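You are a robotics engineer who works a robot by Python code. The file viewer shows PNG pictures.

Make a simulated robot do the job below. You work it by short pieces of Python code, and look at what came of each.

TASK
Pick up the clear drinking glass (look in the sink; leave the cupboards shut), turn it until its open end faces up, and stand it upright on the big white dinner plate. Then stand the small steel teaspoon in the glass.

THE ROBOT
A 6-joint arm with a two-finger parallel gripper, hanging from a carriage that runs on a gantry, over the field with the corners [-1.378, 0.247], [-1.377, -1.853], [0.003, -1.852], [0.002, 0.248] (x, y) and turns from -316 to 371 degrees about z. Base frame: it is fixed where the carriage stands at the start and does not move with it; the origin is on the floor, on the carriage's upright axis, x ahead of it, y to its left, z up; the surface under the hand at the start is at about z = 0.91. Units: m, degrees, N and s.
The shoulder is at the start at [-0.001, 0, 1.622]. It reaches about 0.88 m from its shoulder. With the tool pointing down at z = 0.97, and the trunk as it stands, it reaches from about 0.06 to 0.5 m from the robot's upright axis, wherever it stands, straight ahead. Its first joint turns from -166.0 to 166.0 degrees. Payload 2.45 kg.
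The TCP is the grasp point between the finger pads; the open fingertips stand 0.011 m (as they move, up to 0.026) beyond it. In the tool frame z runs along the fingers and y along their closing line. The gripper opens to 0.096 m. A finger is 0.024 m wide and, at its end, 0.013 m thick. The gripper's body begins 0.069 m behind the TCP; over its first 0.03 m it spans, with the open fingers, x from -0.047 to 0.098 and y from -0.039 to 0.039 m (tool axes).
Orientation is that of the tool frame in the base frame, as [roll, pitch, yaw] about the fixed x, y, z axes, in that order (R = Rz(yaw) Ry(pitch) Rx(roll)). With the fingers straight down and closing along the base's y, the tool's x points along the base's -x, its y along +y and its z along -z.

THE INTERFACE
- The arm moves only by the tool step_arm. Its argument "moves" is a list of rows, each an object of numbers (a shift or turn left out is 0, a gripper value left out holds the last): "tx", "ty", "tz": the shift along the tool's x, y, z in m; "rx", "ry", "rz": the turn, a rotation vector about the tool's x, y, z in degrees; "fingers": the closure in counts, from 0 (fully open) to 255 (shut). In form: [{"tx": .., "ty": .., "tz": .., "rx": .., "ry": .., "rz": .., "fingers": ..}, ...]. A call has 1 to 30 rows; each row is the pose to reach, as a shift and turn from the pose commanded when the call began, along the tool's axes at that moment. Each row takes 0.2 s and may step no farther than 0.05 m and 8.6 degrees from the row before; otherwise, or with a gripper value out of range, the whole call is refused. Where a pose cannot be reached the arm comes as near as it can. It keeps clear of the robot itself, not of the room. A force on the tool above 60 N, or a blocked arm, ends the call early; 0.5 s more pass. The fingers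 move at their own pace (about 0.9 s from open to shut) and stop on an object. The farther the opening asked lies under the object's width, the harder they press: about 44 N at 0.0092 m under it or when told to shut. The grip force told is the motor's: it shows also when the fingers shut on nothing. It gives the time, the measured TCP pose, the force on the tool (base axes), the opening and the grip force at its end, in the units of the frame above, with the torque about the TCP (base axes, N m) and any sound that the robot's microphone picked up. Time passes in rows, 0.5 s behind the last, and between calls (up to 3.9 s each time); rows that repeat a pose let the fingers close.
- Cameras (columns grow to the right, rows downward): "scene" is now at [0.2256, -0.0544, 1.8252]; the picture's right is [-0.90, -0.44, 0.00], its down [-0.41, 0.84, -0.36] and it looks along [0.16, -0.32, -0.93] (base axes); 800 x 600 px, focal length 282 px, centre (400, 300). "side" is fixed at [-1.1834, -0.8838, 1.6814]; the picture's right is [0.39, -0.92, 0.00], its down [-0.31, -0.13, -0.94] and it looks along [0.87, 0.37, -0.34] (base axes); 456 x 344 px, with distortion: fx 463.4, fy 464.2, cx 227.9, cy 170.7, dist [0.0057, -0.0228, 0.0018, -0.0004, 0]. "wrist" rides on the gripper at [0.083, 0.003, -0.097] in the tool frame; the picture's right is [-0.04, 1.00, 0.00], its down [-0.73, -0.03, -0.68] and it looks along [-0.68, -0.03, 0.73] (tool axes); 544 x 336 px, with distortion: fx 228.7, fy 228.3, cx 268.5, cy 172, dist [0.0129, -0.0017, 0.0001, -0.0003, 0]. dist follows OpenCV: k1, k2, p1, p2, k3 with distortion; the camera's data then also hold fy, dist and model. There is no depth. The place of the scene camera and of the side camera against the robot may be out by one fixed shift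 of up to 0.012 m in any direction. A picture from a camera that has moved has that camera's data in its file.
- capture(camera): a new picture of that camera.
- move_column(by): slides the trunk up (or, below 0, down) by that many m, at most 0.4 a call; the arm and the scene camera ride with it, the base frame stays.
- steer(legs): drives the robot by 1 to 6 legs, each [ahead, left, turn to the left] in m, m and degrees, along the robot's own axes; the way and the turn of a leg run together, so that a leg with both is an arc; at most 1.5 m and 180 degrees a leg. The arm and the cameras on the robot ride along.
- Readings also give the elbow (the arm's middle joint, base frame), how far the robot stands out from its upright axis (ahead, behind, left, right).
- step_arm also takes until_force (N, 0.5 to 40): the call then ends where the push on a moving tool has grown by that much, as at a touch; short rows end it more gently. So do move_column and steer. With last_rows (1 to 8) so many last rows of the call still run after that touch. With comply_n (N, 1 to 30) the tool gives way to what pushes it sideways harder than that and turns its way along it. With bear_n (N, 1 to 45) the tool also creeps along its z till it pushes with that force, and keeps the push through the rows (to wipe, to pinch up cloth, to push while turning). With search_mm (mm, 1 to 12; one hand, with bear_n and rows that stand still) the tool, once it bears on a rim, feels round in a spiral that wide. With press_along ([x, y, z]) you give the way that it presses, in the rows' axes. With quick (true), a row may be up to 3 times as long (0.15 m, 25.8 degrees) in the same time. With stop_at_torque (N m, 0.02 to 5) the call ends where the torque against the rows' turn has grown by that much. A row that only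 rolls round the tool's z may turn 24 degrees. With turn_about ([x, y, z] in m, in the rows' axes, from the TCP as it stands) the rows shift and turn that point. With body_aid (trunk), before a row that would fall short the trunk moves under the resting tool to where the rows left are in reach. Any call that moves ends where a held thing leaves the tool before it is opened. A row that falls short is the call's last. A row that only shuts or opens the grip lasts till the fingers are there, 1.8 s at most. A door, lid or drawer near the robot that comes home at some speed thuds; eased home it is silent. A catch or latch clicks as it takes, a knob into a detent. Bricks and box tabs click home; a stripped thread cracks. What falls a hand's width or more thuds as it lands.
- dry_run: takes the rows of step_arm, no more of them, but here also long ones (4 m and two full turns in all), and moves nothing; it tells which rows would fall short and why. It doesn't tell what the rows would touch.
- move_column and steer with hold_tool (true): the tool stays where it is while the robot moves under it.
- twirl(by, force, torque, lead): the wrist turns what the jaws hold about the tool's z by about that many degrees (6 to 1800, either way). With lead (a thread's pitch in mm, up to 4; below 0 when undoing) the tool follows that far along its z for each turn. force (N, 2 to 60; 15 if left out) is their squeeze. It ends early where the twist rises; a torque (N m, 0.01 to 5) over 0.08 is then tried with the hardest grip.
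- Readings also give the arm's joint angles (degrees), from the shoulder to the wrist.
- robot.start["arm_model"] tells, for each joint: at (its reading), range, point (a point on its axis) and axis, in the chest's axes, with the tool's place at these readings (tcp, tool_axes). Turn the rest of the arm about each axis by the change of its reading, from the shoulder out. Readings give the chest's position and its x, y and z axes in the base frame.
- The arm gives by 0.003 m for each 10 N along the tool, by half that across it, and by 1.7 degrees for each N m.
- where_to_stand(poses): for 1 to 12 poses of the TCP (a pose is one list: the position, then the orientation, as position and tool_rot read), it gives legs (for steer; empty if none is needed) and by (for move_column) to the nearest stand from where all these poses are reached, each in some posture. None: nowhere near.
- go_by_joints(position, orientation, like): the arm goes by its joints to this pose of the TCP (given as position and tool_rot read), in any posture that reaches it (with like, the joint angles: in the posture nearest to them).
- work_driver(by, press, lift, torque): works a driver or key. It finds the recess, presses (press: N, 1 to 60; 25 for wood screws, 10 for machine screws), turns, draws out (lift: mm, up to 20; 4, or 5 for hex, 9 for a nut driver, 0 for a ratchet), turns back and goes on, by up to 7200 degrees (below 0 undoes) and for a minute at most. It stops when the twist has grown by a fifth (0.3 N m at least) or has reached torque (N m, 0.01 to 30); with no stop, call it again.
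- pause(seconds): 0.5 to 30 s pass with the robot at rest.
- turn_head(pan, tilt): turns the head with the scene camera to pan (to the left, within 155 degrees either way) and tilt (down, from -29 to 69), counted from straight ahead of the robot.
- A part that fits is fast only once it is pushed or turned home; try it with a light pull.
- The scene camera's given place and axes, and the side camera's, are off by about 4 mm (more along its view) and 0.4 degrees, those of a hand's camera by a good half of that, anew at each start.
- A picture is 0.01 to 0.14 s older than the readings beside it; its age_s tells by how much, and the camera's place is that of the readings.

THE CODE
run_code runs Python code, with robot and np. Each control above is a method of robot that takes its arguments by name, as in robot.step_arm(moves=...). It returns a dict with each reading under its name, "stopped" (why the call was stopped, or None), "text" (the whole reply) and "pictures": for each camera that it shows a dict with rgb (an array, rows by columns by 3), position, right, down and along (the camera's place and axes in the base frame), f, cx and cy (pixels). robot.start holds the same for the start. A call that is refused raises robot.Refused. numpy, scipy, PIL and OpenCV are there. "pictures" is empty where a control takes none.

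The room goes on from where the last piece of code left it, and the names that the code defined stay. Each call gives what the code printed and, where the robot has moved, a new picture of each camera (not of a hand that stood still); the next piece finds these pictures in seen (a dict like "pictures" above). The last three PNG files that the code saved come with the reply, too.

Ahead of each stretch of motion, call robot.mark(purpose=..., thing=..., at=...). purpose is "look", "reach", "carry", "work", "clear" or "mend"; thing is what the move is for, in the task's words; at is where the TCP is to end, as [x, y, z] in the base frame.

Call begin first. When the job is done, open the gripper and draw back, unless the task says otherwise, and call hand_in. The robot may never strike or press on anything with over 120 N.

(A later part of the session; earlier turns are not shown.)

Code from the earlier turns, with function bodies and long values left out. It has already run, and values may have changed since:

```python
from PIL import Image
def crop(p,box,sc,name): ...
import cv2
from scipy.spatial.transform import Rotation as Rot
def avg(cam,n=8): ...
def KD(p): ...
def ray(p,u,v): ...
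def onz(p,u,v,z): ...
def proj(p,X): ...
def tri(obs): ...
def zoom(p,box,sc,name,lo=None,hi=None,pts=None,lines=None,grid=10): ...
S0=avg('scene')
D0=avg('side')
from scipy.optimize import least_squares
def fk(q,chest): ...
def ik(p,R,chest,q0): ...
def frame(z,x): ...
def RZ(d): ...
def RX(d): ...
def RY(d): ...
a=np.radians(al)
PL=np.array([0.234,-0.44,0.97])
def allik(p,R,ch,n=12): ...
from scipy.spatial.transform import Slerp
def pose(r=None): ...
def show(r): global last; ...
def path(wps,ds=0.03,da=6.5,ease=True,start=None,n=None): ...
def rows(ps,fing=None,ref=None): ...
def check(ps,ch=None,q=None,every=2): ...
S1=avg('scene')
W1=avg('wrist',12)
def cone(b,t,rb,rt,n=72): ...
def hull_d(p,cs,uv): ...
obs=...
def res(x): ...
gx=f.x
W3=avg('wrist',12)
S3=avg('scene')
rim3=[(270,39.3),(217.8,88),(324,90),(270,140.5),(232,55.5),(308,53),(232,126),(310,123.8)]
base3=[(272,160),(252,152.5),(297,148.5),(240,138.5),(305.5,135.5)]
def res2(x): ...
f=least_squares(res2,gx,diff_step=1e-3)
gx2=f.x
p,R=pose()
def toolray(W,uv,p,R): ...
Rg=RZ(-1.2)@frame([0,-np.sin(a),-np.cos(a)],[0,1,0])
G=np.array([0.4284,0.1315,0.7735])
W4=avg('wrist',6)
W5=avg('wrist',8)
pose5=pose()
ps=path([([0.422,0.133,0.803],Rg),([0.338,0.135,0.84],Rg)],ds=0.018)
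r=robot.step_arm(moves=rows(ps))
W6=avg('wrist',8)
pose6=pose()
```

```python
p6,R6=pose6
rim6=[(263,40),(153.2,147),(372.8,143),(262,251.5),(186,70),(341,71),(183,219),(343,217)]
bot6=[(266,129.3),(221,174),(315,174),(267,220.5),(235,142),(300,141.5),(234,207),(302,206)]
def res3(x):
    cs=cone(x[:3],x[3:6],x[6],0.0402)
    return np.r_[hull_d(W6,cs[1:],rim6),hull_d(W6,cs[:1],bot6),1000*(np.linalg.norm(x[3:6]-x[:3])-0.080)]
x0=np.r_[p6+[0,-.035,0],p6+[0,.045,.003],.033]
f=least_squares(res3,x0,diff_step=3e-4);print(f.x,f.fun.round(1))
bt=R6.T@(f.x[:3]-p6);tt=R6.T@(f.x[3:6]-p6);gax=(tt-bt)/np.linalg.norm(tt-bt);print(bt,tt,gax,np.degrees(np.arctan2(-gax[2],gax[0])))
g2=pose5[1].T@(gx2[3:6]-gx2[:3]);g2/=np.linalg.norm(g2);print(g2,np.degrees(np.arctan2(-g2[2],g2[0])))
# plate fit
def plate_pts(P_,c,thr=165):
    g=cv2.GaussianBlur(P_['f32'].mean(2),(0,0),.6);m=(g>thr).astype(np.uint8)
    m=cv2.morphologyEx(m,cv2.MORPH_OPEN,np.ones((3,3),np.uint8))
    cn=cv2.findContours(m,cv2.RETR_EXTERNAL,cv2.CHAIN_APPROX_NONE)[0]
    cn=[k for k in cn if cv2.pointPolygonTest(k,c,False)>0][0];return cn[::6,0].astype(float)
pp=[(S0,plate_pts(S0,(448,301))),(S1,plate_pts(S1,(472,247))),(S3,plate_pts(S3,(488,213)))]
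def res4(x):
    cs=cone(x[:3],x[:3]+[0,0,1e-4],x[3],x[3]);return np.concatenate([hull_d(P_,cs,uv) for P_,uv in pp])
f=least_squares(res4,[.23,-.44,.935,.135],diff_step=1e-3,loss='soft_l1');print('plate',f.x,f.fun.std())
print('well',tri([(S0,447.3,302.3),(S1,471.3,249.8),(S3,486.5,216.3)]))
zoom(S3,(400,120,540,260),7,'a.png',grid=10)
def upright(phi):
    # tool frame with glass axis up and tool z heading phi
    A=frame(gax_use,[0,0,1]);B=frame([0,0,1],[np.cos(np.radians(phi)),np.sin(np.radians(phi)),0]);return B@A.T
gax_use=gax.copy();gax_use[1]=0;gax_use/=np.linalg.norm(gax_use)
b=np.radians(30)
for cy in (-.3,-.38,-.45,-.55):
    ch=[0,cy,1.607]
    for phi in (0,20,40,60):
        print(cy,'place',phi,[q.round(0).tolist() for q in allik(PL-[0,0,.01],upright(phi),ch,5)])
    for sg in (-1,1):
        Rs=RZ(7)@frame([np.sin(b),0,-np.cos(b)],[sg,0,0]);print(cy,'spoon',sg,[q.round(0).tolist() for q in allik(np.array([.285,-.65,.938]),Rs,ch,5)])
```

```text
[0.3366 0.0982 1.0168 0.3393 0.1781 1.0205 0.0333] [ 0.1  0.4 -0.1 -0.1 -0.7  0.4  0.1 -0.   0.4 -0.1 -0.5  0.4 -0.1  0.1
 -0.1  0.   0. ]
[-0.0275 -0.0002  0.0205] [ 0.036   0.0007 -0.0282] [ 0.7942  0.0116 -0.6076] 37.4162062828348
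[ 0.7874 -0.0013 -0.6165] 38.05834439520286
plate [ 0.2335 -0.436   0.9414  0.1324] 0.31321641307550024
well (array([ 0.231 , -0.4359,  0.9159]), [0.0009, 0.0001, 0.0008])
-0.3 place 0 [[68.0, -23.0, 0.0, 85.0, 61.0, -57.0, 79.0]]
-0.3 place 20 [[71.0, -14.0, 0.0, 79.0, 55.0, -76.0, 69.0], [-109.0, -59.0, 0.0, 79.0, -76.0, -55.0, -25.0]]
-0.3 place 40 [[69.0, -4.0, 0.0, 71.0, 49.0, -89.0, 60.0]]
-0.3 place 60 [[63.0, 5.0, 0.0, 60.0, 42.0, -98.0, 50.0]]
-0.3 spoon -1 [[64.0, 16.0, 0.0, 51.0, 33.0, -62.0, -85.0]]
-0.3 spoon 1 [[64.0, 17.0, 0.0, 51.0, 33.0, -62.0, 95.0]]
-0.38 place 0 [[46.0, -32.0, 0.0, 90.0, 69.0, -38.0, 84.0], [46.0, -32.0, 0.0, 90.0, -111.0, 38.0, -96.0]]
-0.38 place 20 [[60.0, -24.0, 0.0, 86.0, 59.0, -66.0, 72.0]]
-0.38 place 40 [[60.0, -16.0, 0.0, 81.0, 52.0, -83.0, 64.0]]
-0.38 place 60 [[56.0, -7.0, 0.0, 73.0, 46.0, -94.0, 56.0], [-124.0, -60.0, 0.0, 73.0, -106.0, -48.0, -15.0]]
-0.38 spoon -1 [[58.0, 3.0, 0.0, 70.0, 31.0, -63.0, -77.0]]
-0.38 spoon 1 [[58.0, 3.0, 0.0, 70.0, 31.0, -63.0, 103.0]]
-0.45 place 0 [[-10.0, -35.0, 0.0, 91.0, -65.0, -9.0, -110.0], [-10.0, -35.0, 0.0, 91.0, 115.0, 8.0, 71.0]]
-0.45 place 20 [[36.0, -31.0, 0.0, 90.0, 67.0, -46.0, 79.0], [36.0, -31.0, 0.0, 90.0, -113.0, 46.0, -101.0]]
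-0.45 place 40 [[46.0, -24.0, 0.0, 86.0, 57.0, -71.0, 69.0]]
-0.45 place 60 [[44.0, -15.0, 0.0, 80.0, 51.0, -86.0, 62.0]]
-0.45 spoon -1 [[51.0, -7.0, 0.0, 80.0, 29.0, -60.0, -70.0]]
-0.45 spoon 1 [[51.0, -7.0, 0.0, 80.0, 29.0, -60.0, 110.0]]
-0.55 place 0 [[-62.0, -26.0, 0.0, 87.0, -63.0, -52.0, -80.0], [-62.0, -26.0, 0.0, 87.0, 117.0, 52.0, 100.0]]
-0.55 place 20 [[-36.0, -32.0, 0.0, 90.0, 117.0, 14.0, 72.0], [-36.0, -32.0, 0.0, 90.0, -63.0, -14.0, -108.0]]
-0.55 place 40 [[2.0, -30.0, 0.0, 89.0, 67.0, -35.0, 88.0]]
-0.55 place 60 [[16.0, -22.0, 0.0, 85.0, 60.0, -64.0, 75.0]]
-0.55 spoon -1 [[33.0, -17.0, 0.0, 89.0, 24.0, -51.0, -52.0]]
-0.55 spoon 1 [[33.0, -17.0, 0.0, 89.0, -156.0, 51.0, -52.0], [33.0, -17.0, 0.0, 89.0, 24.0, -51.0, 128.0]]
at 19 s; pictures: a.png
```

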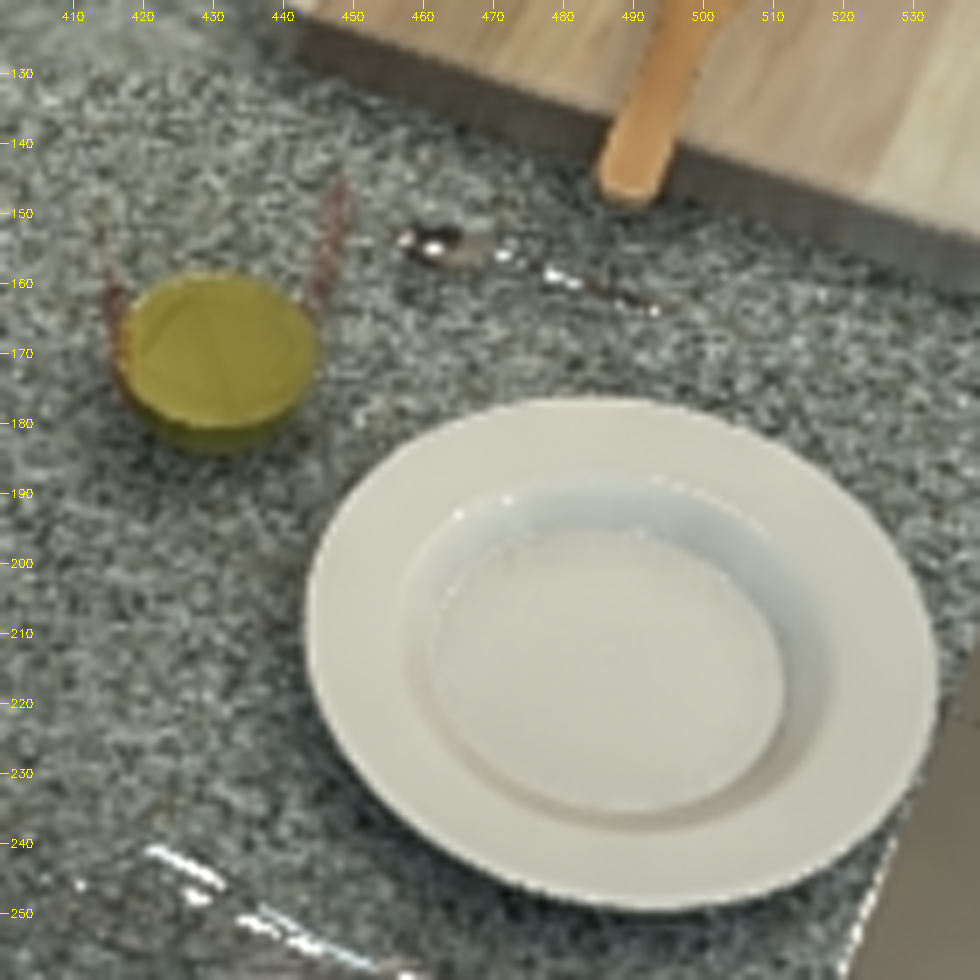

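```python
ang=np.radians(37.7);gax_use=np.array([np.cos(ang),0.003,-np.sin(ang)]);gax_use/=np.linalg.norm(gax_use)
Rp=upright(8)
ps=path([([0.234,0.10,1.025],Rp)],da=6.5)
check(ps)
print(len(ps),robot.dry_run(moves=rows(ps))['text'])
print('cup',tri([(S0,399.3,258),(S3,431,169.5),(S1,425.5,210.5)]), 'wooden handle end',tri([(S0,453,235),(S3,489.3,147.5),(D0,342.5,227.5)]))
```

```text
0 [0.336 0.132 1.018] [ -3.   0.   0.  87. -33. -90.  97.] 0.0 el [0.036 0.237 1.254] wr [0.338 0.254 1.203]
2 [0.326 0.129 1.019] [  1.  -3.   0.  93. -27. -88. 100.] 0.0 el [0.015 0.234 1.252] wr [0.319 0.229 1.216]
4 [0.314 0.125 1.019] [  7.  -7.   0.  99. -19. -85. 103.] 0.0 el [-0.009  0.235  1.252] wr [0.294 0.199 1.227]
6 [0.303 0.122 1.02 ] [ 13. -11.   0. 104. -10. -81. 105.] 0.0 el [-0.032  0.242  1.253] wr [0.266 0.171 1.233]
8 [0.291 0.118 1.021] [ 21. -15.   0. 107.  -1. -76. 105.] 0.0 el [-0.052  0.254  1.256] wr [0.233 0.145 1.233]
10 [0.28  0.114 1.022] [ 29. -18.   0. 109.   9. -71. 104.] 0.0 el [-0.067  0.271  1.259] wr [0.199 0.122 1.228]
12 [0.269 0.111 1.023] [ 39. -21.   0. 109.  20. -68. 100.] 0.0 el [-0.073  0.291  1.263] wr [0.164 0.103 1.218]
14 [0.257 0.107 1.023] [ 48. -23.   0. 108.  32. -67.  95.] 0.0 el [-0.071  0.312  1.267] wr [0.128 0.088 1.203]
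16 [0.246 0.104 1.024] [ 58. -24.   0. 105.  44. -68.  90.] 0.0 el [-0.06   0.329  1.269] wr [0.094 0.079 1.184]
18 [0.236 0.101 1.025] [ 67. -25.   0. 101.  53. -70.  87.] 0.0 el [-0.047  0.34   1.271] wr [0.066 0.076 1.165]
19 [0.234 0.1   1.025] [ 69. -25.   0. 100.  55. -71.  86.] 0.0 el [-0.044  0.342  1.271] wr [0.06  0.076 1.161]
20 every row is in reach
cup (array([ 0.45  , -0.5032,  0.9453]), [0.0005, 0.0007, 0.0012]) wooden handle end (array([ 0.3164, -0.6773,  0.9477]), [0.0014, 0.0029, 0.0043])
at 19 s; pictures: scene, wrist, side
```

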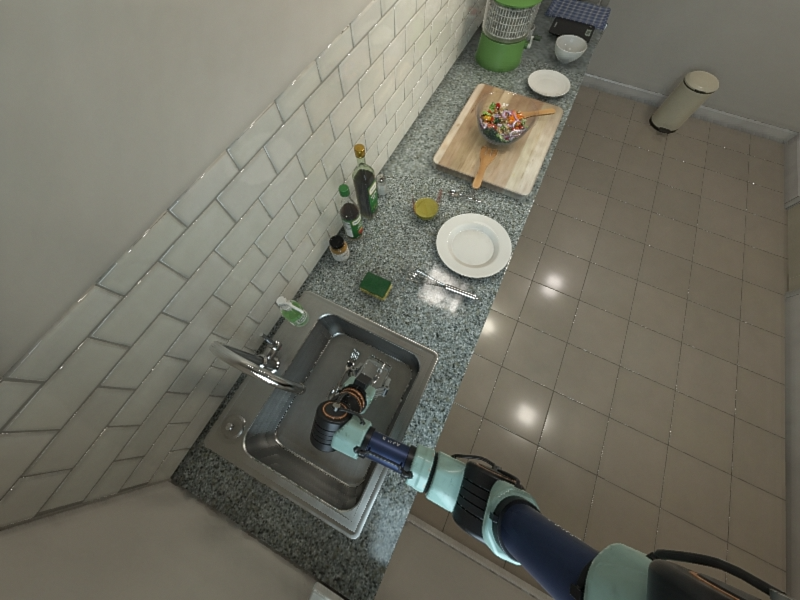

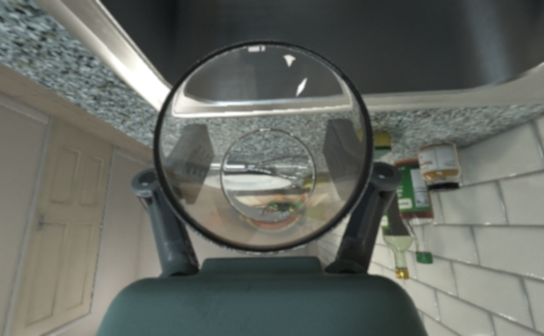

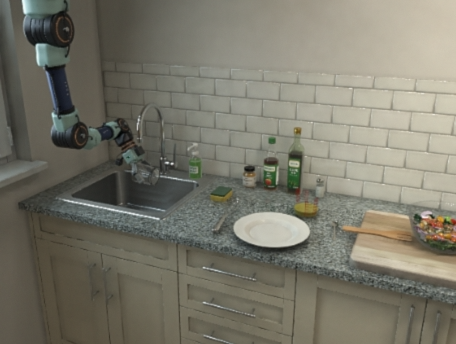

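```python
robot.mark(purpose='carry',thing='clear drinking glass',at=[0.233,-0.436,0.963])
r=robot.step_arm(moves=rows(ps));show(r)
if not r['stopped']:
    dy=-0.436-r['position'][1];h=np.radians(r['robot x, y, heading'][2])
    show(robot.steer(legs=[[dy*np.sin(h),dy*np.cos(h),0]]))
W7=avg('wrist',8);S7=avg('scene');D7=avg('side');pose7=pose()
zoom(W7,(0,0,544,336),2,'a.png',grid=40)
zoom(D7,(200,140,360,270),7,'b.png')
zoom(S7,(330,270,470,400),8,'c.png')
```

```text
{'stopped': None, 'time': 23.9, 'position': [0.2348, 0.1005, 1.0267], 'tool_rot': [179.5, -52.2, 8.7], 'wrist_force': [0.2, -0.6, -1.8], 'ft_torque': [-0.01, -0.04, -0.03], 'gripper_width': 0.0745, 'gripper_force': 32.3, 'joint angles': [68.2, -25.0, 0.0, 101.1, 54.4, -71.0, 86.5], 'elbow': [-0.0456, 0.3425, 1.2717], "joints allow a turn about the tool's z of": [80.0, -250.0], 'trunk travel left (down, up)': [-0.561, 0.041], 'robot x, y, heading': [-0.0013, 0.2312, -0.3], 'chest position': [-0.0018, 0.2344, 1.6074]}
{'stopped': None, 'time': 27.0, 'position': [0.2348, -0.4341, 1.0259], 'tool_rot': [179.5, -52.3, 9.1], 'wrist_force': [-0.1, 0.1, -2.6], 'ft_torque': [-0.01, -0.01, 0.04], 'gripper_width': 0.0745, 'gripper_force': 32.3, 'joint angles': [68.3, -25.0, 0.0, 101.0, 54.4, -71.0, 86.4], 'elbow': [-0.0459, -0.1954, 1.268], 'trunk travel left (down, up)': [-0.561, 0.041], 'robot x, y, heading': [0.0008, -0.3016, -0.1], 'chest position': [-0.0009, -0.3013, 1.6082]}
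wrist std 7.0976524
scene std 0.7090568
side std 0.69581413
at 27 s; pictures: scene, wrist, side, a.png, b.png, c.png
```

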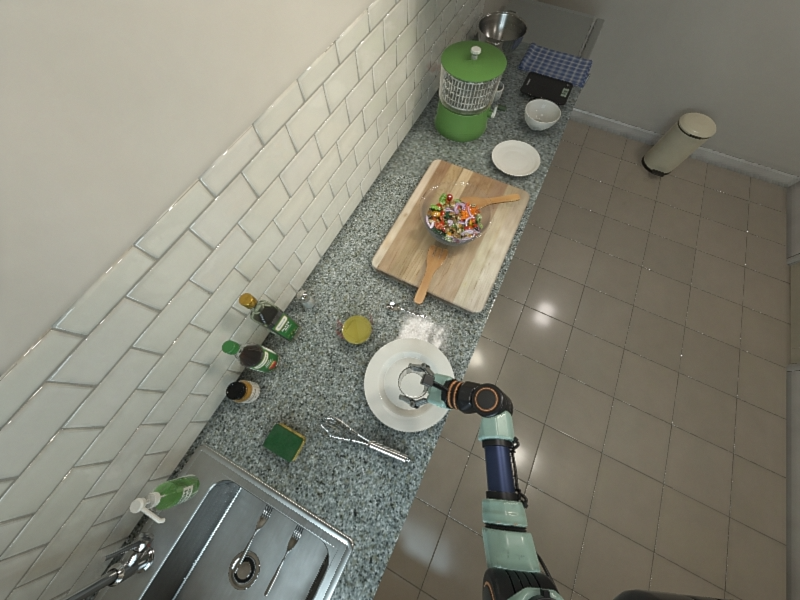

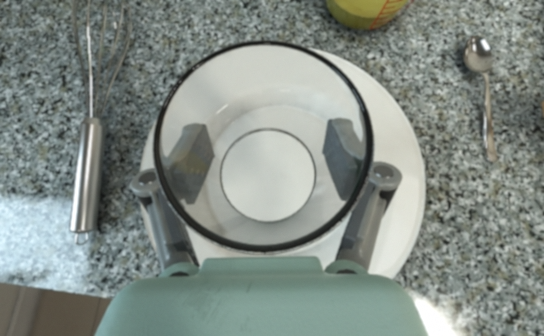

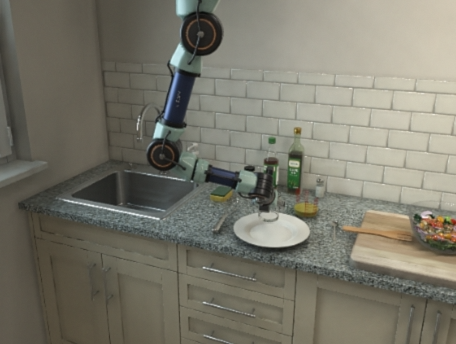

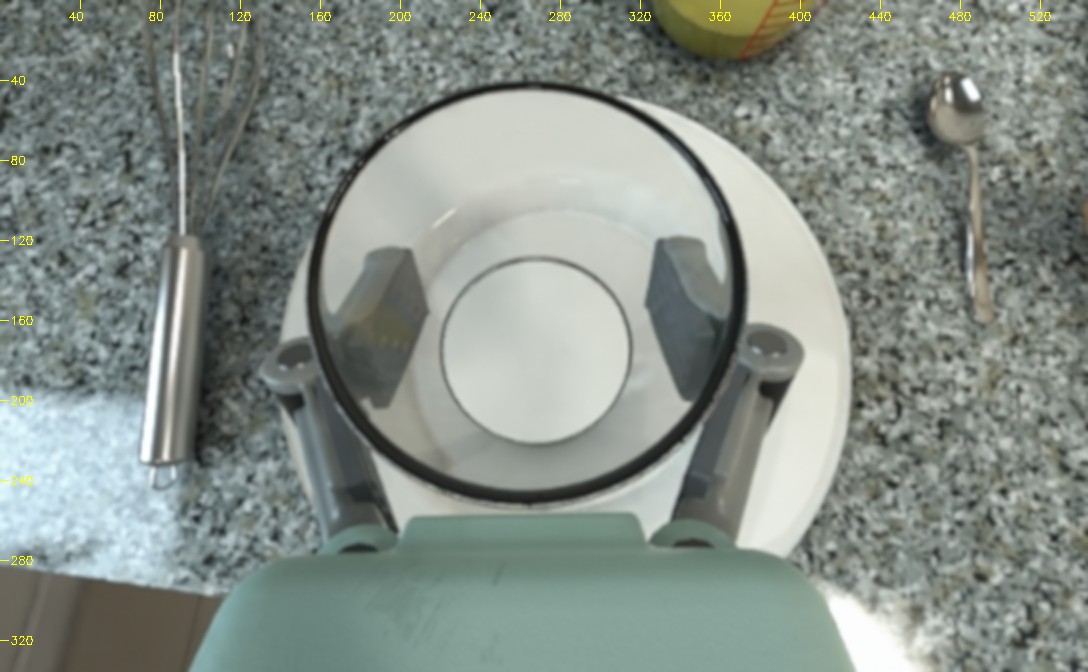

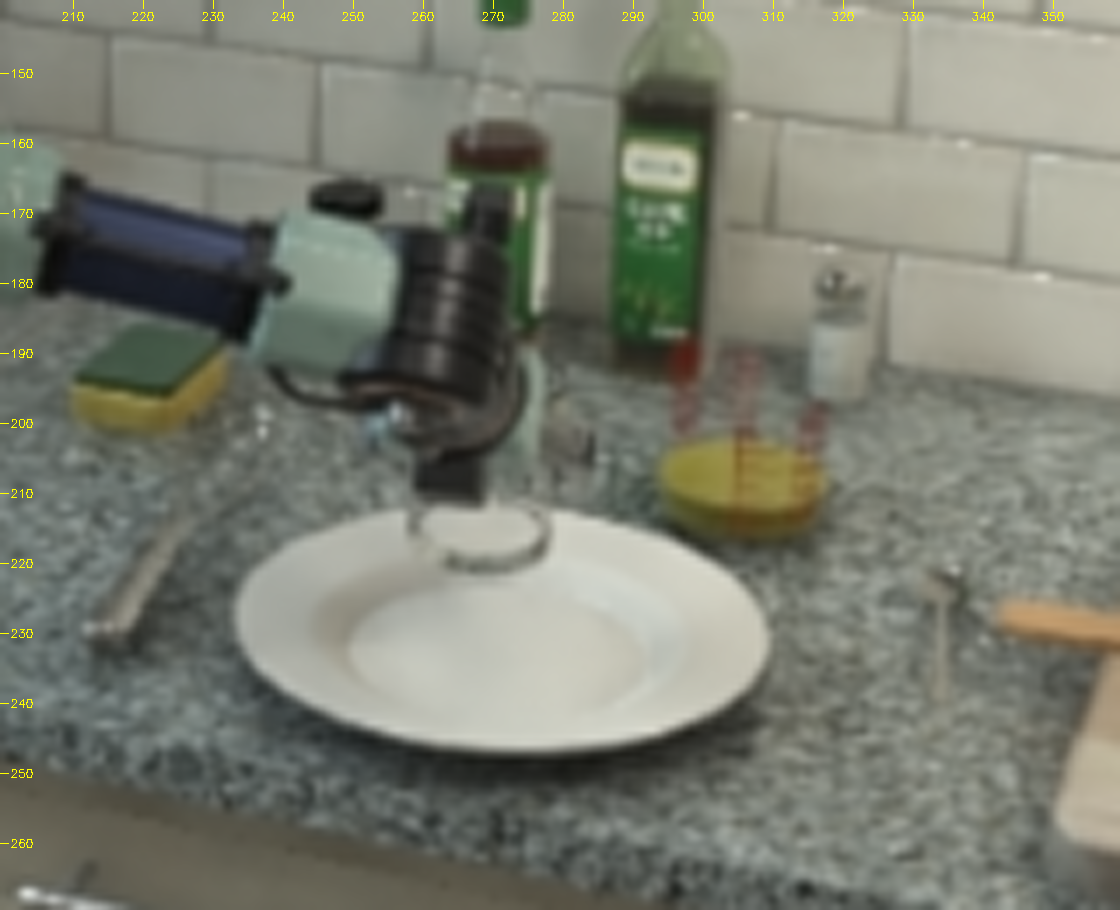

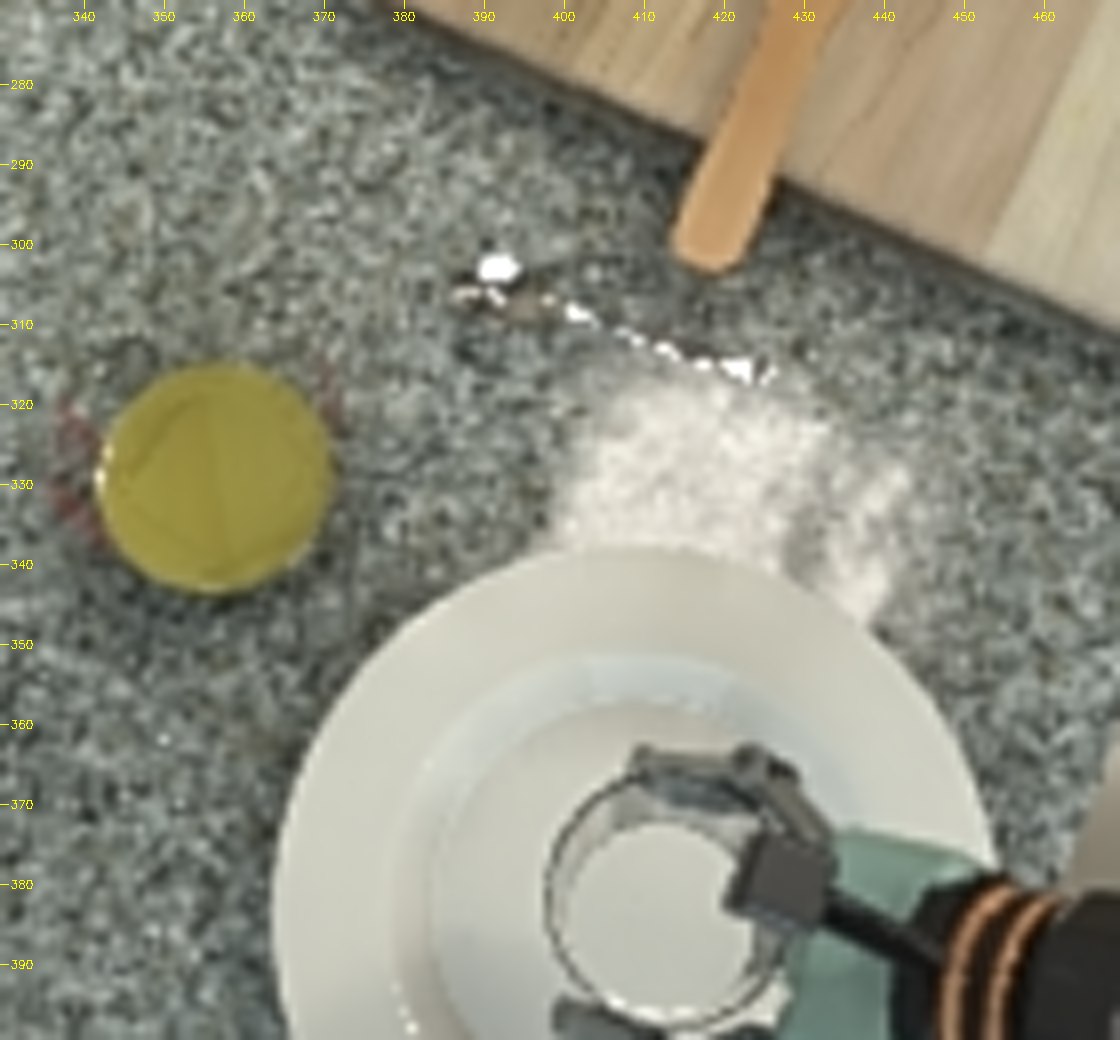

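```python
pr=[(320,49.5),(360,69),(400,111),(422,160),(425.5,190),(420,230),(396,274),(141,160),(146,138),(143,220),(158,260)]
pp7=plate_pts(S7,(390,370));pp7=pp7[(pp7[:,0]<400)|(pp7[:,1]<355)|(pp7[:,1]>420)]
def res5(x):
    cs=cone(x[:3],x[:3]+[0,0,1e-4],x[3],x[3]);return np.r_[hull_d(W7,cs,pr),3000*(x[3]-.134)]
f=least_squares(res5,[.23,-.44,.935,.135],diff_step=1e-3);print('plate',f.x,f.fun.round(1))
p,R=pose();print('axis',R@gax_use,'inner bottom',p+R@bt,'rim',p+R@tt)
print('spoon tip',tri([(W7,475,35.5),(S7,386,304.5),(S0,424,238.5)]),'end',tri([(W7,492,161),(S7,426.5,316.5),(S0,459.5,249.2)]))
zoom(W7,(440,20,544,180),6,'a.png')
```

```text
plate [ 0.2446 -0.4398  0.9385  0.134 ] [-1.3  0.1  1.8  0.3 -0.2 -1.1  0.1  0.4 -0.7  1.  -0.4  0. ]
axis [-0.0004  0.0023  1.    ] inner bottom [ 0.2342 -0.4341  0.9916] rim [ 0.2346 -0.4346  1.0716]
spoon tip (array([ 0.4097, -0.6231,  0.9361]), [0.0023, 0.0025, 0.0027]) end (array([ 0.277 , -0.6463,  0.9263]), [0.0072, 0.0047, 0.0044])
at 27 s; pictures: a.png
```

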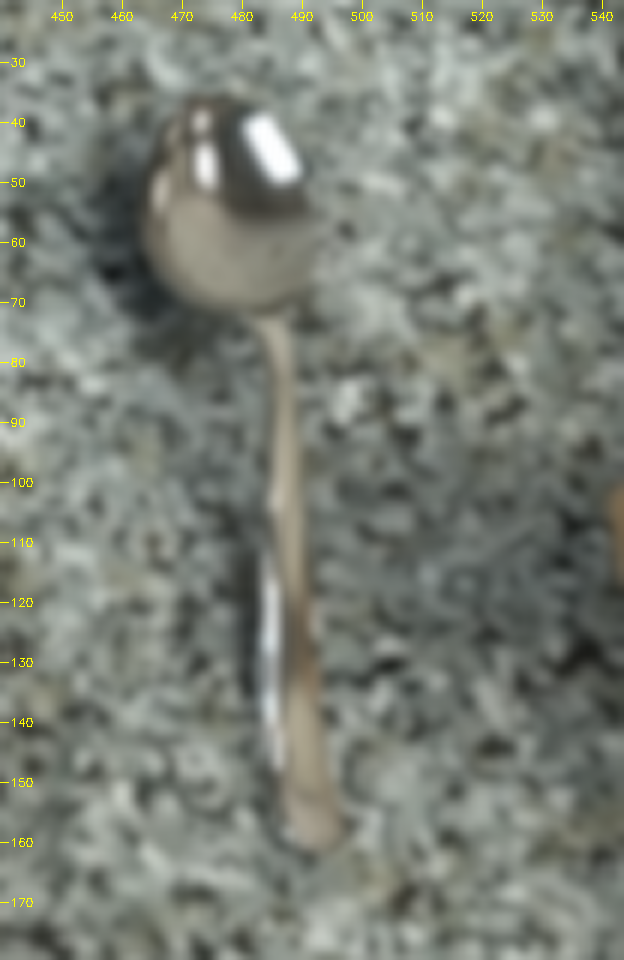

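```python
robot.mark(purpose='carry',thing='clear drinking glass',at=[0.242,-0.44,0.963])
p,R=pose()
ps=path([([0.242,-0.44,0.982],R)],ds=0.015,ease=False)+[(np.array([0.242,-0.44,z]),R) for z in np.arange(0.979,0.945,-0.002)]
r=robot.step_arm(moves=rows(ps),until_force=3);show(r)
```

```text
{'stopped': "stopped in row 14: the force on the tool changed by as much as was asked; the commanded pose now lies on the row's line, as far along as the tool got", 'time': 31.4, 'position': [0.2422, -0.4398, 0.9627], 'tool_rot': [179.5, -52.3, 9.1], 'wrist_force': [0.0, -0.3, -2.5], 'ft_torque': [-0.01, -0.02, 0.0], 'gripper_width': 0.0745, 'gripper_force': 32.8, 'joint angles': [66.9, -19.3, 0.0, 84.4, 58.3, -63.9, 77.3], 'elbow': [-0.0352, -0.2267, 1.2614], "joints allow a turn about the tool's z of": [90.0, -250.0], 'trunk travel left (down, up)': [-0.561, 0.041], 'robot x, y, heading': [0.0008, -0.302, -0.1], 'chest position': [-0.0009, -0.3018, 1.6081], 'stopped in row 14': "the force on the tool changed by as much as was asked; the commanded pose now lies on the row's line, as far along as the tool got"}
at 31 s; pictures: scene, wrist, side
```

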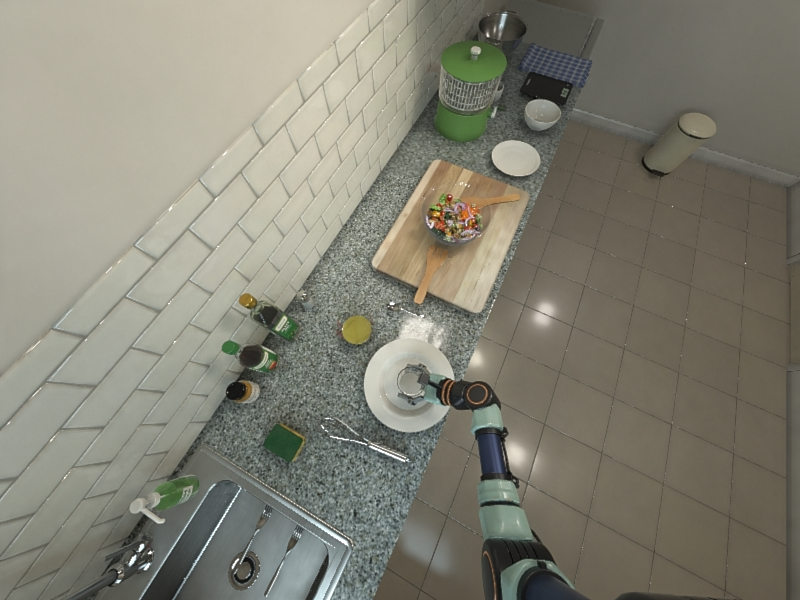

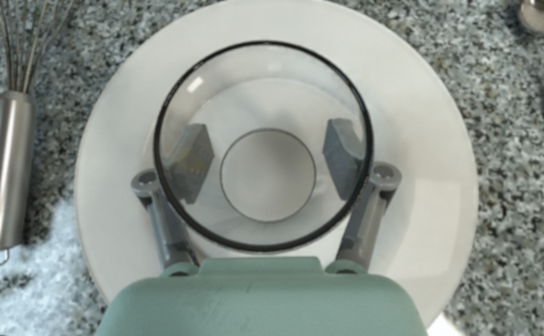

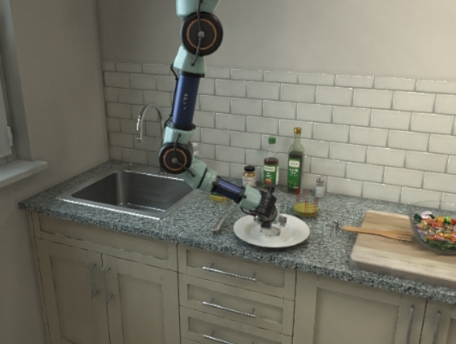

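```python
W8=avg('wrist',8);pose8=pose()
p,R=pose();GB=p+R@bt;GT=p+R@tt;print(GB,GT)
b=np.radians(25);Rs=RZ(9)@frame([np.sin(b),0,-np.cos(b)],[1,0,0])
back=p-0.075*R[:,2]+[0,0,0.028]
robot.mark(purpose='clear',thing='clear drinking glass',at=back.tolist())
pd=p-[0,0,0.0006]
ps=[(pd,R)]*4+path([(p-0.03*R[:,2]+[0,0,.005],R),(back,R)],ds=0.022,ease=False,start=(pd,R))
r=robot.step_arm(moves=rows(ps,[60,30,0,0]+[0]*(len(ps)-4)));show(r)
W9=robot.capture(camera='wrist')['pictures']['wrist']
if not r['stopped']:
    pre=np.array([0.262,-0.653,0.99])
    robot.mark(purpose='reach',thing='small steel teaspoon',at=[0.287,-0.649,0.94])
    Rm=Slerp([0,1],Rot.from_matrix([R,Rs]))(.5).as_matrix()
    ps=path([([0.2,-0.56,1.035],Rm),(pre,Rs)],ds=0.03)
    n=len(ps);fg=np.clip((np.arange(n)-2)/(n-5),0,1)*172
    show(robot.step_arm(moves=rows(ps,fg.round())))
W10=avg('wrist',12);S10=avg('scene');D10=avg('side');pose10=pose()
zoom(W10,(170,0,400,220),5,'a.png',grid=20)
zoom(D10,(220,150,380,270),7,'b.png')
```

```text
wrist std 6.043929
[ 0.2416 -0.4398  0.9284] [ 0.242  -0.4403  1.0084]
{'stopped': None, 'time': 34.5, 'position': [0.183, -0.4484, 1.0377], 'tool_rot': [179.5, -52.3, 9.1], 'wrist_force': [0.7, 0.5, 0.1], 'ft_torque': [-0.01, 0.0, 0.03], 'gripper_width': 0.0959, 'gripper_force': 0.1, 'joint angles': [86.6, -25.3, 0.0, 103.5, 52.1, -86.7, 77.2], 'elbow': [-0.0087, -0.186, 1.2713], "joints allow a turn about the tool's z of": [90.0, -250.0], 'trunk travel left (down, up)': [-0.561, 0.041], 'robot x, y, heading': [0.0008, -0.302, -0.1], 'chest position': [-0.0008, -0.3018, 1.6082]}
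{'stopped': None, 'time': 36.9, 'position': [0.2624, -0.6533, 0.9919], 'tool_rot': [180.0, -24.9, 9.2], 'wrist_force': [-0.7, 0.3, 0.2], 'ft_torque': [0.01, -0.01, 0.03], 'gripper_width': 0.0307, 'gripper_force': 0.0, 'joint angles': [65.0, 11.4, 0.0, 71.3, 24.6, -76.6, 101.5], 'elbow': [0.0452, -0.3967, 1.2679], "joints allow a turn about the tool's z of": [70.0, -270.0], 'trunk travel left (down, up)': [-0.561, 0.041], 'robot x, y, heading': [0.0008, -0.302, -0.1], 'chest position': [-0.0008, -0.3018, 1.6082]}
wrist std 6.8457394
scene std 0.70900583
side std 0.69687635
at 37 s; pictures: scene, wrist, side, a.png, b.png
```

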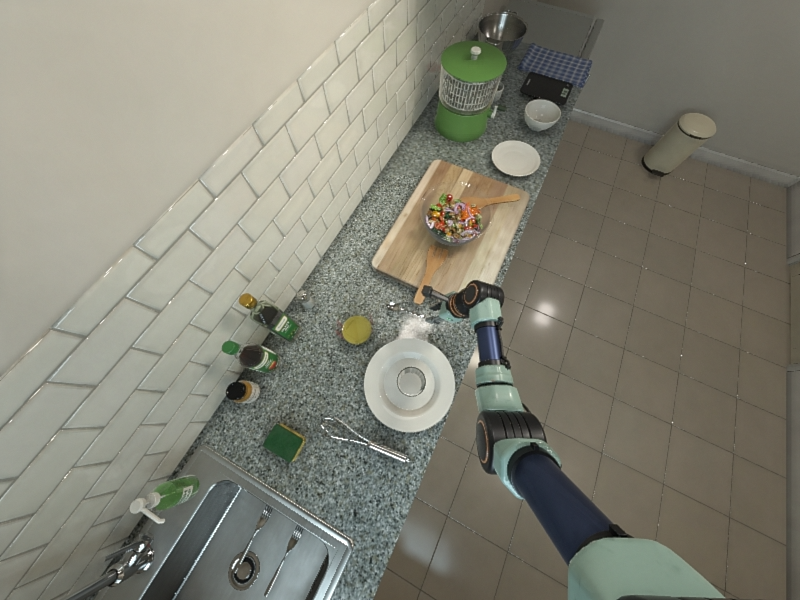

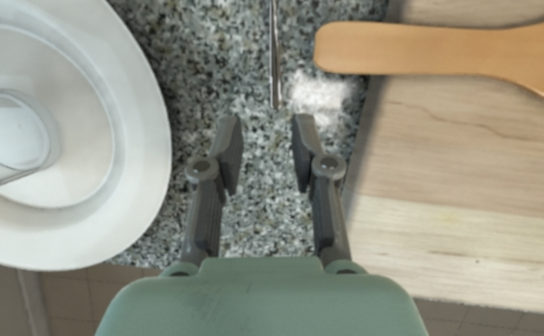

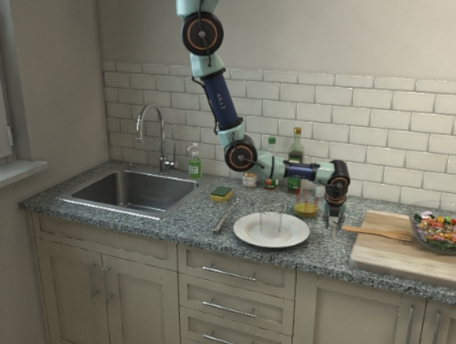

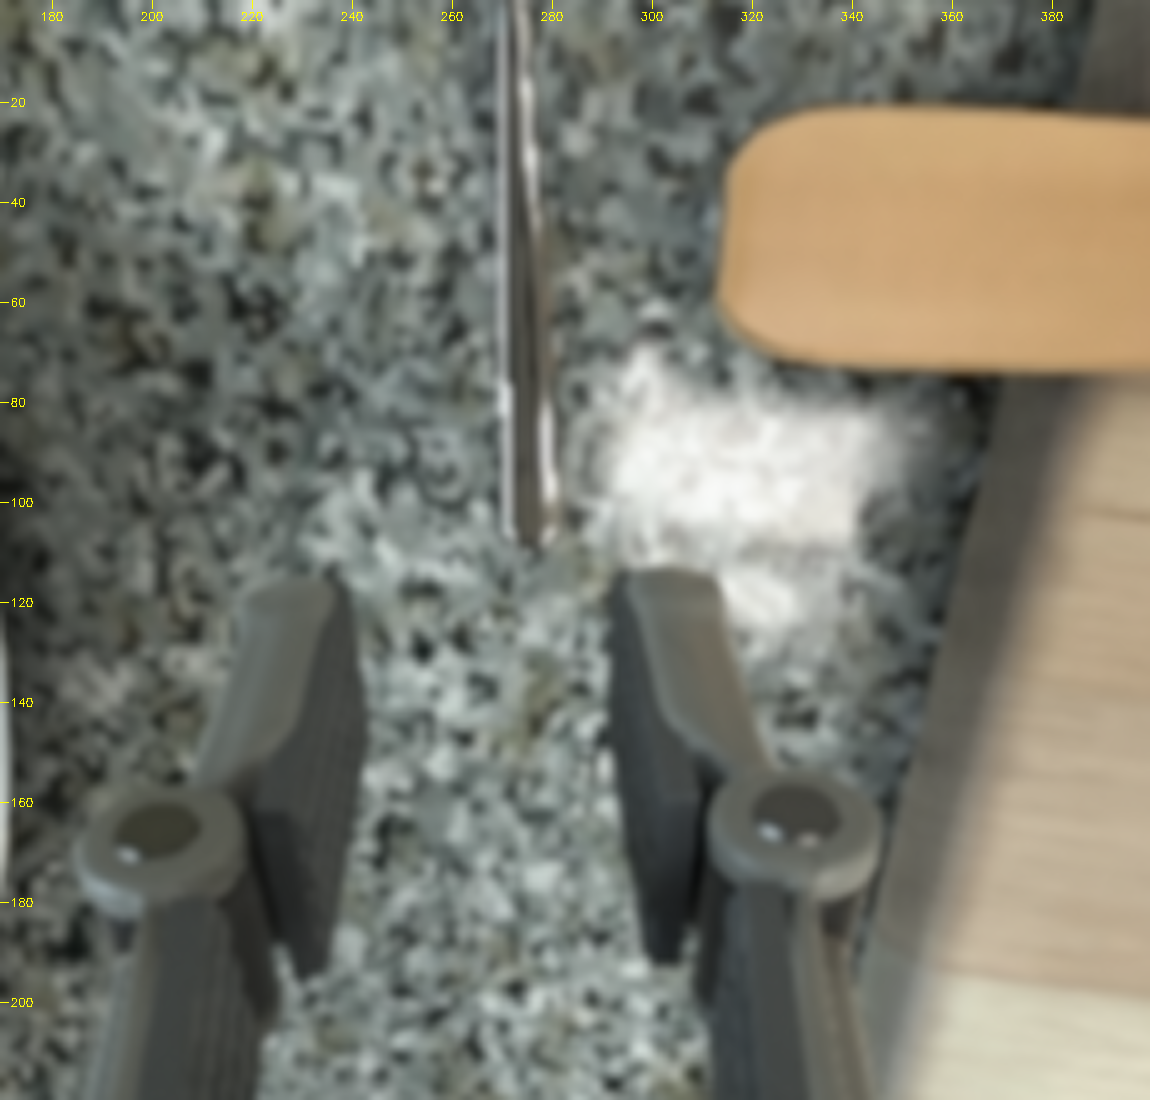

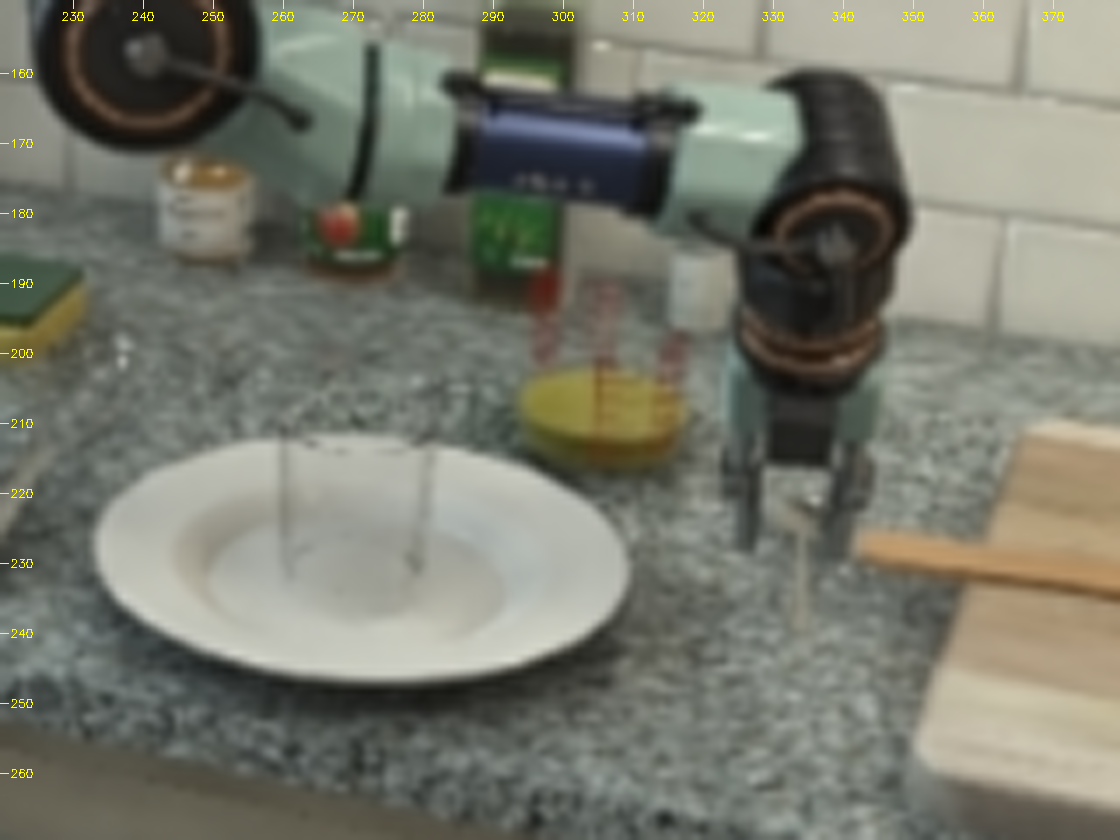

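```python
print('end',tri([(W7,492,161.5),(W10,276,109.5)]))
for z in (.912,.916):
    print(z,[onz(W10,*q,z) for q in [(276,109.5),(275.2,80),(273.7,40),(272,2)]],[onz(W10,*q,z) for q in [(270,90),(281,90)]])
    print('  W7',[onz(W7,*q,z) for q in [(492,161.5),(488.5,130),(487.5,100),(485,73)]])
# profile: cut W7 rays with the vertical plane through the handle
A_=onz(W10,276,109.5,.914);B_=onz(W10,272,2,.914);dd=(B_-A_)/np.linalg.norm(B_-A_);nn=np.cross([0,0,1],dd);print('heading',np.degrees(np.arctan2(dd[1],dd[0])))
for uv in [(492,161.5),(490.5,148),(488.5,130),(487.8,115),(487.5,100),(486.3,83),(485,73),(478,55),(475,35.5)]:
    o,d=ray(W7,*uv);X=o+d*((A_-o)@nn)/(d@nn);print(uv,X,round((X-A_)@dd,4))
print('wood',tri([(W7,541.5,115),(W10,314,48)]),[onz(W10,*q,.948) for q in [(313,60),(315,35),(335,72)]])
# counter height by plane sweep
def ortho(P_,z,xs,ys):
    X,Y=np.meshgrid(xs,ys);uv=proj(P_,np.c_[X.ravel(),Y.ravel(),np.full(X.size,z)]).astype(np.float32)
    return cv2.remap(P_.get('f32',P_['rgb']).astype(np.float32).mean(2),uv[:,0].reshape(X.shape),uv[:,1].reshape(X.shape),cv2.INTER_LINEAR)
xs=np.arange(.29,.345,.0005);ys=np.arange(-.63,-.575,.0005)
for z in (.906,.91,.914):
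    print(z,cv2.phaseCorrelate(ortho(W7,z,xs,ys),ortho(W10,z,xs,ys),cv2.createHanningWindow((len(xs),len(ys)),cv2.CV_32F)))
p,R=pose()
for uv,xx in [((238,114.5),.012),((293,113),.012),((243,146),-.012),((291.5,144),-.012)]:
    o,d=toolray(W10,uv,p,R);print(uv,o+d*(xx-o[0])/d[0])
zoom(W9,(0,0,544,336),2,'a.png',grid=40,lines=[proj(W9,c) for c in cone(GB,GT,.0333,.0402)])
```

```text
end (array([ 0.2881, -0.6547,  0.9136]), [0.0008, 0.0008])
0.912 [array([ 0.2888, -0.6544,  0.912 ]), array([ 0.3118, -0.6507,  0.912 ]), array([ 0.3404, -0.6458,  0.912 ]), array([ 0.365 , -0.6413,  0.912 ])] [array([ 0.3037, -0.6474,  0.912 ]), array([ 0.3048, -0.6565,  0.912 ])]
  W7 [array([ 0.2878, -0.6565,  0.912 ]), array([ 0.3219, -0.6539,  0.912 ]), array([ 0.356 , -0.6536,  0.912 ]), array([ 0.3878, -0.6515,  0.912 ])]
0.916 [array([ 0.2889, -0.6544,  0.916 ]), array([ 0.3115, -0.6507,  0.916 ]), array([ 0.3395, -0.6458,  0.916 ]), array([ 0.3636, -0.6415,  0.916 ])] [array([ 0.3035, -0.6475,  0.916 ]), array([ 0.3046, -0.6564,  0.916 ])]
  W7 [array([ 0.2865, -0.6529,  0.916 ]), array([ 0.32  , -0.6503,  0.916 ]), array([ 0.3536, -0.65  ,  0.916 ]), array([ 0.3848, -0.648 ,  0.916 ])]
heading 9.778687051528703
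(492, 161.5) [ 0.2872 -0.6547  0.9141] -0.0017
(490.5, 148) [ 0.3009 -0.6523  0.9155] 0.0122
(488.5, 130) [ 0.3194 -0.6491  0.9173] 0.031
(487.8, 115) [ 0.3345 -0.6465  0.9198] 0.0463
(487.5, 100) [ 0.3494 -0.644   0.9228] 0.0615
(486.3, 83) [ 0.3668 -0.641   0.9252] 0.0791
(485, 73) [ 0.3774 -0.6391  0.926 ] 0.0899
(478, 55) [ 0.4002 -0.6352  0.9228] 0.113
(475, 35.5) [ 0.4223 -0.6314  0.9239] 0.1355
wood (array([ 0.3305, -0.6746,  0.9412]), [0.0022, 0.0022]) [array([ 0.3243, -0.6736,  0.948 ]), array([ 0.3386, -0.6722,  0.948 ]), array([ 0.3189, -0.6894,  0.948 ])]
0.906 ((-1.7449179219455146, 9.962896577717167), 1.1507564102278816)
0.91 ((0.9748499251437153, 2.8255322743073066), 1.1810401985380385)
0.914 ((3.5953570638518855, -4.426021810428182), 1.1197508890098995)
(238, 114.5) [ 0.012  -0.0198  0.0359]
(293, 113) [0.012  0.0151 0.0351]
(243, 146) [-0.012  -0.0193  0.0348]
(291.5, 144) [-0.012   0.0149  0.0352]
at 37 s; pictures: a.png
```

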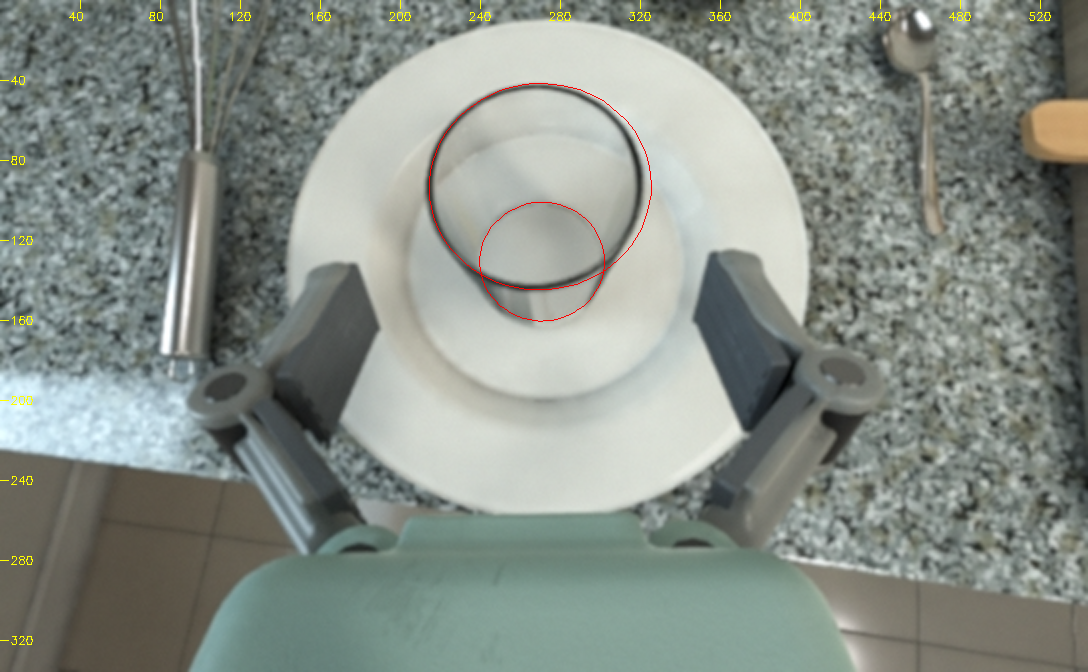

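```python
b=np.radians(18);Rs=RZ(9.8)@frame([np.sin(b),0,-np.cos(b)],[1,0,0])
SE=np.array([0.2885,-0.6545,0.911]);sd=RZ(9.8)[:,0]
c=np.array([-0.0065,-0.002,0.027])
TS=SE+0.010*sd-Rs@c;print(TS)
robot.mark(purpose='reach',thing='small steel teaspoon',at=TS.tolist())
ps=path([(TS-0.03*Rs[:,2],Rs),(TS-0.011*Rs[:,2],Rs)],ds=0.016,ease=False)
r=robot.step_arm(moves=rows(ps,200));show(r)
W11=avg('wrist',6);pose11=pose()
zoom(W11,(170,0,400,220),5,'a.png',grid=20)
```

```text
[ 0.2966 -0.6551  0.9387]
{'stopped': None, 'time': 38.2, 'position': [0.292, -0.6547, 0.9488], 'tool_rot': [-179.8, -17.9, 9.5], 'wrist_force': [-0.6, -1.2, 0.8], 'ft_torque': [0.06, -0.02, 0.0], 'gripper_width': 0.0207, 'gripper_force': 0.1, 'joint angles': [58.2, 18.9, 0.0, 54.0, 18.1, -67.1, 106.2], 'elbow': [0.0795, -0.428, 1.2836], "joints allow a turn about the tool's z of": [60.0, -270.0], 'trunk travel left (down, up)': [-0.561, 0.041], 'robot x, y, heading': [0.0008, -0.302, -0.1], 'chest position': [-0.0008, -0.3018, 1.6082]}
wrist std 4.4755554
at 38 s; pictures: scene, wrist, side, a.png
```

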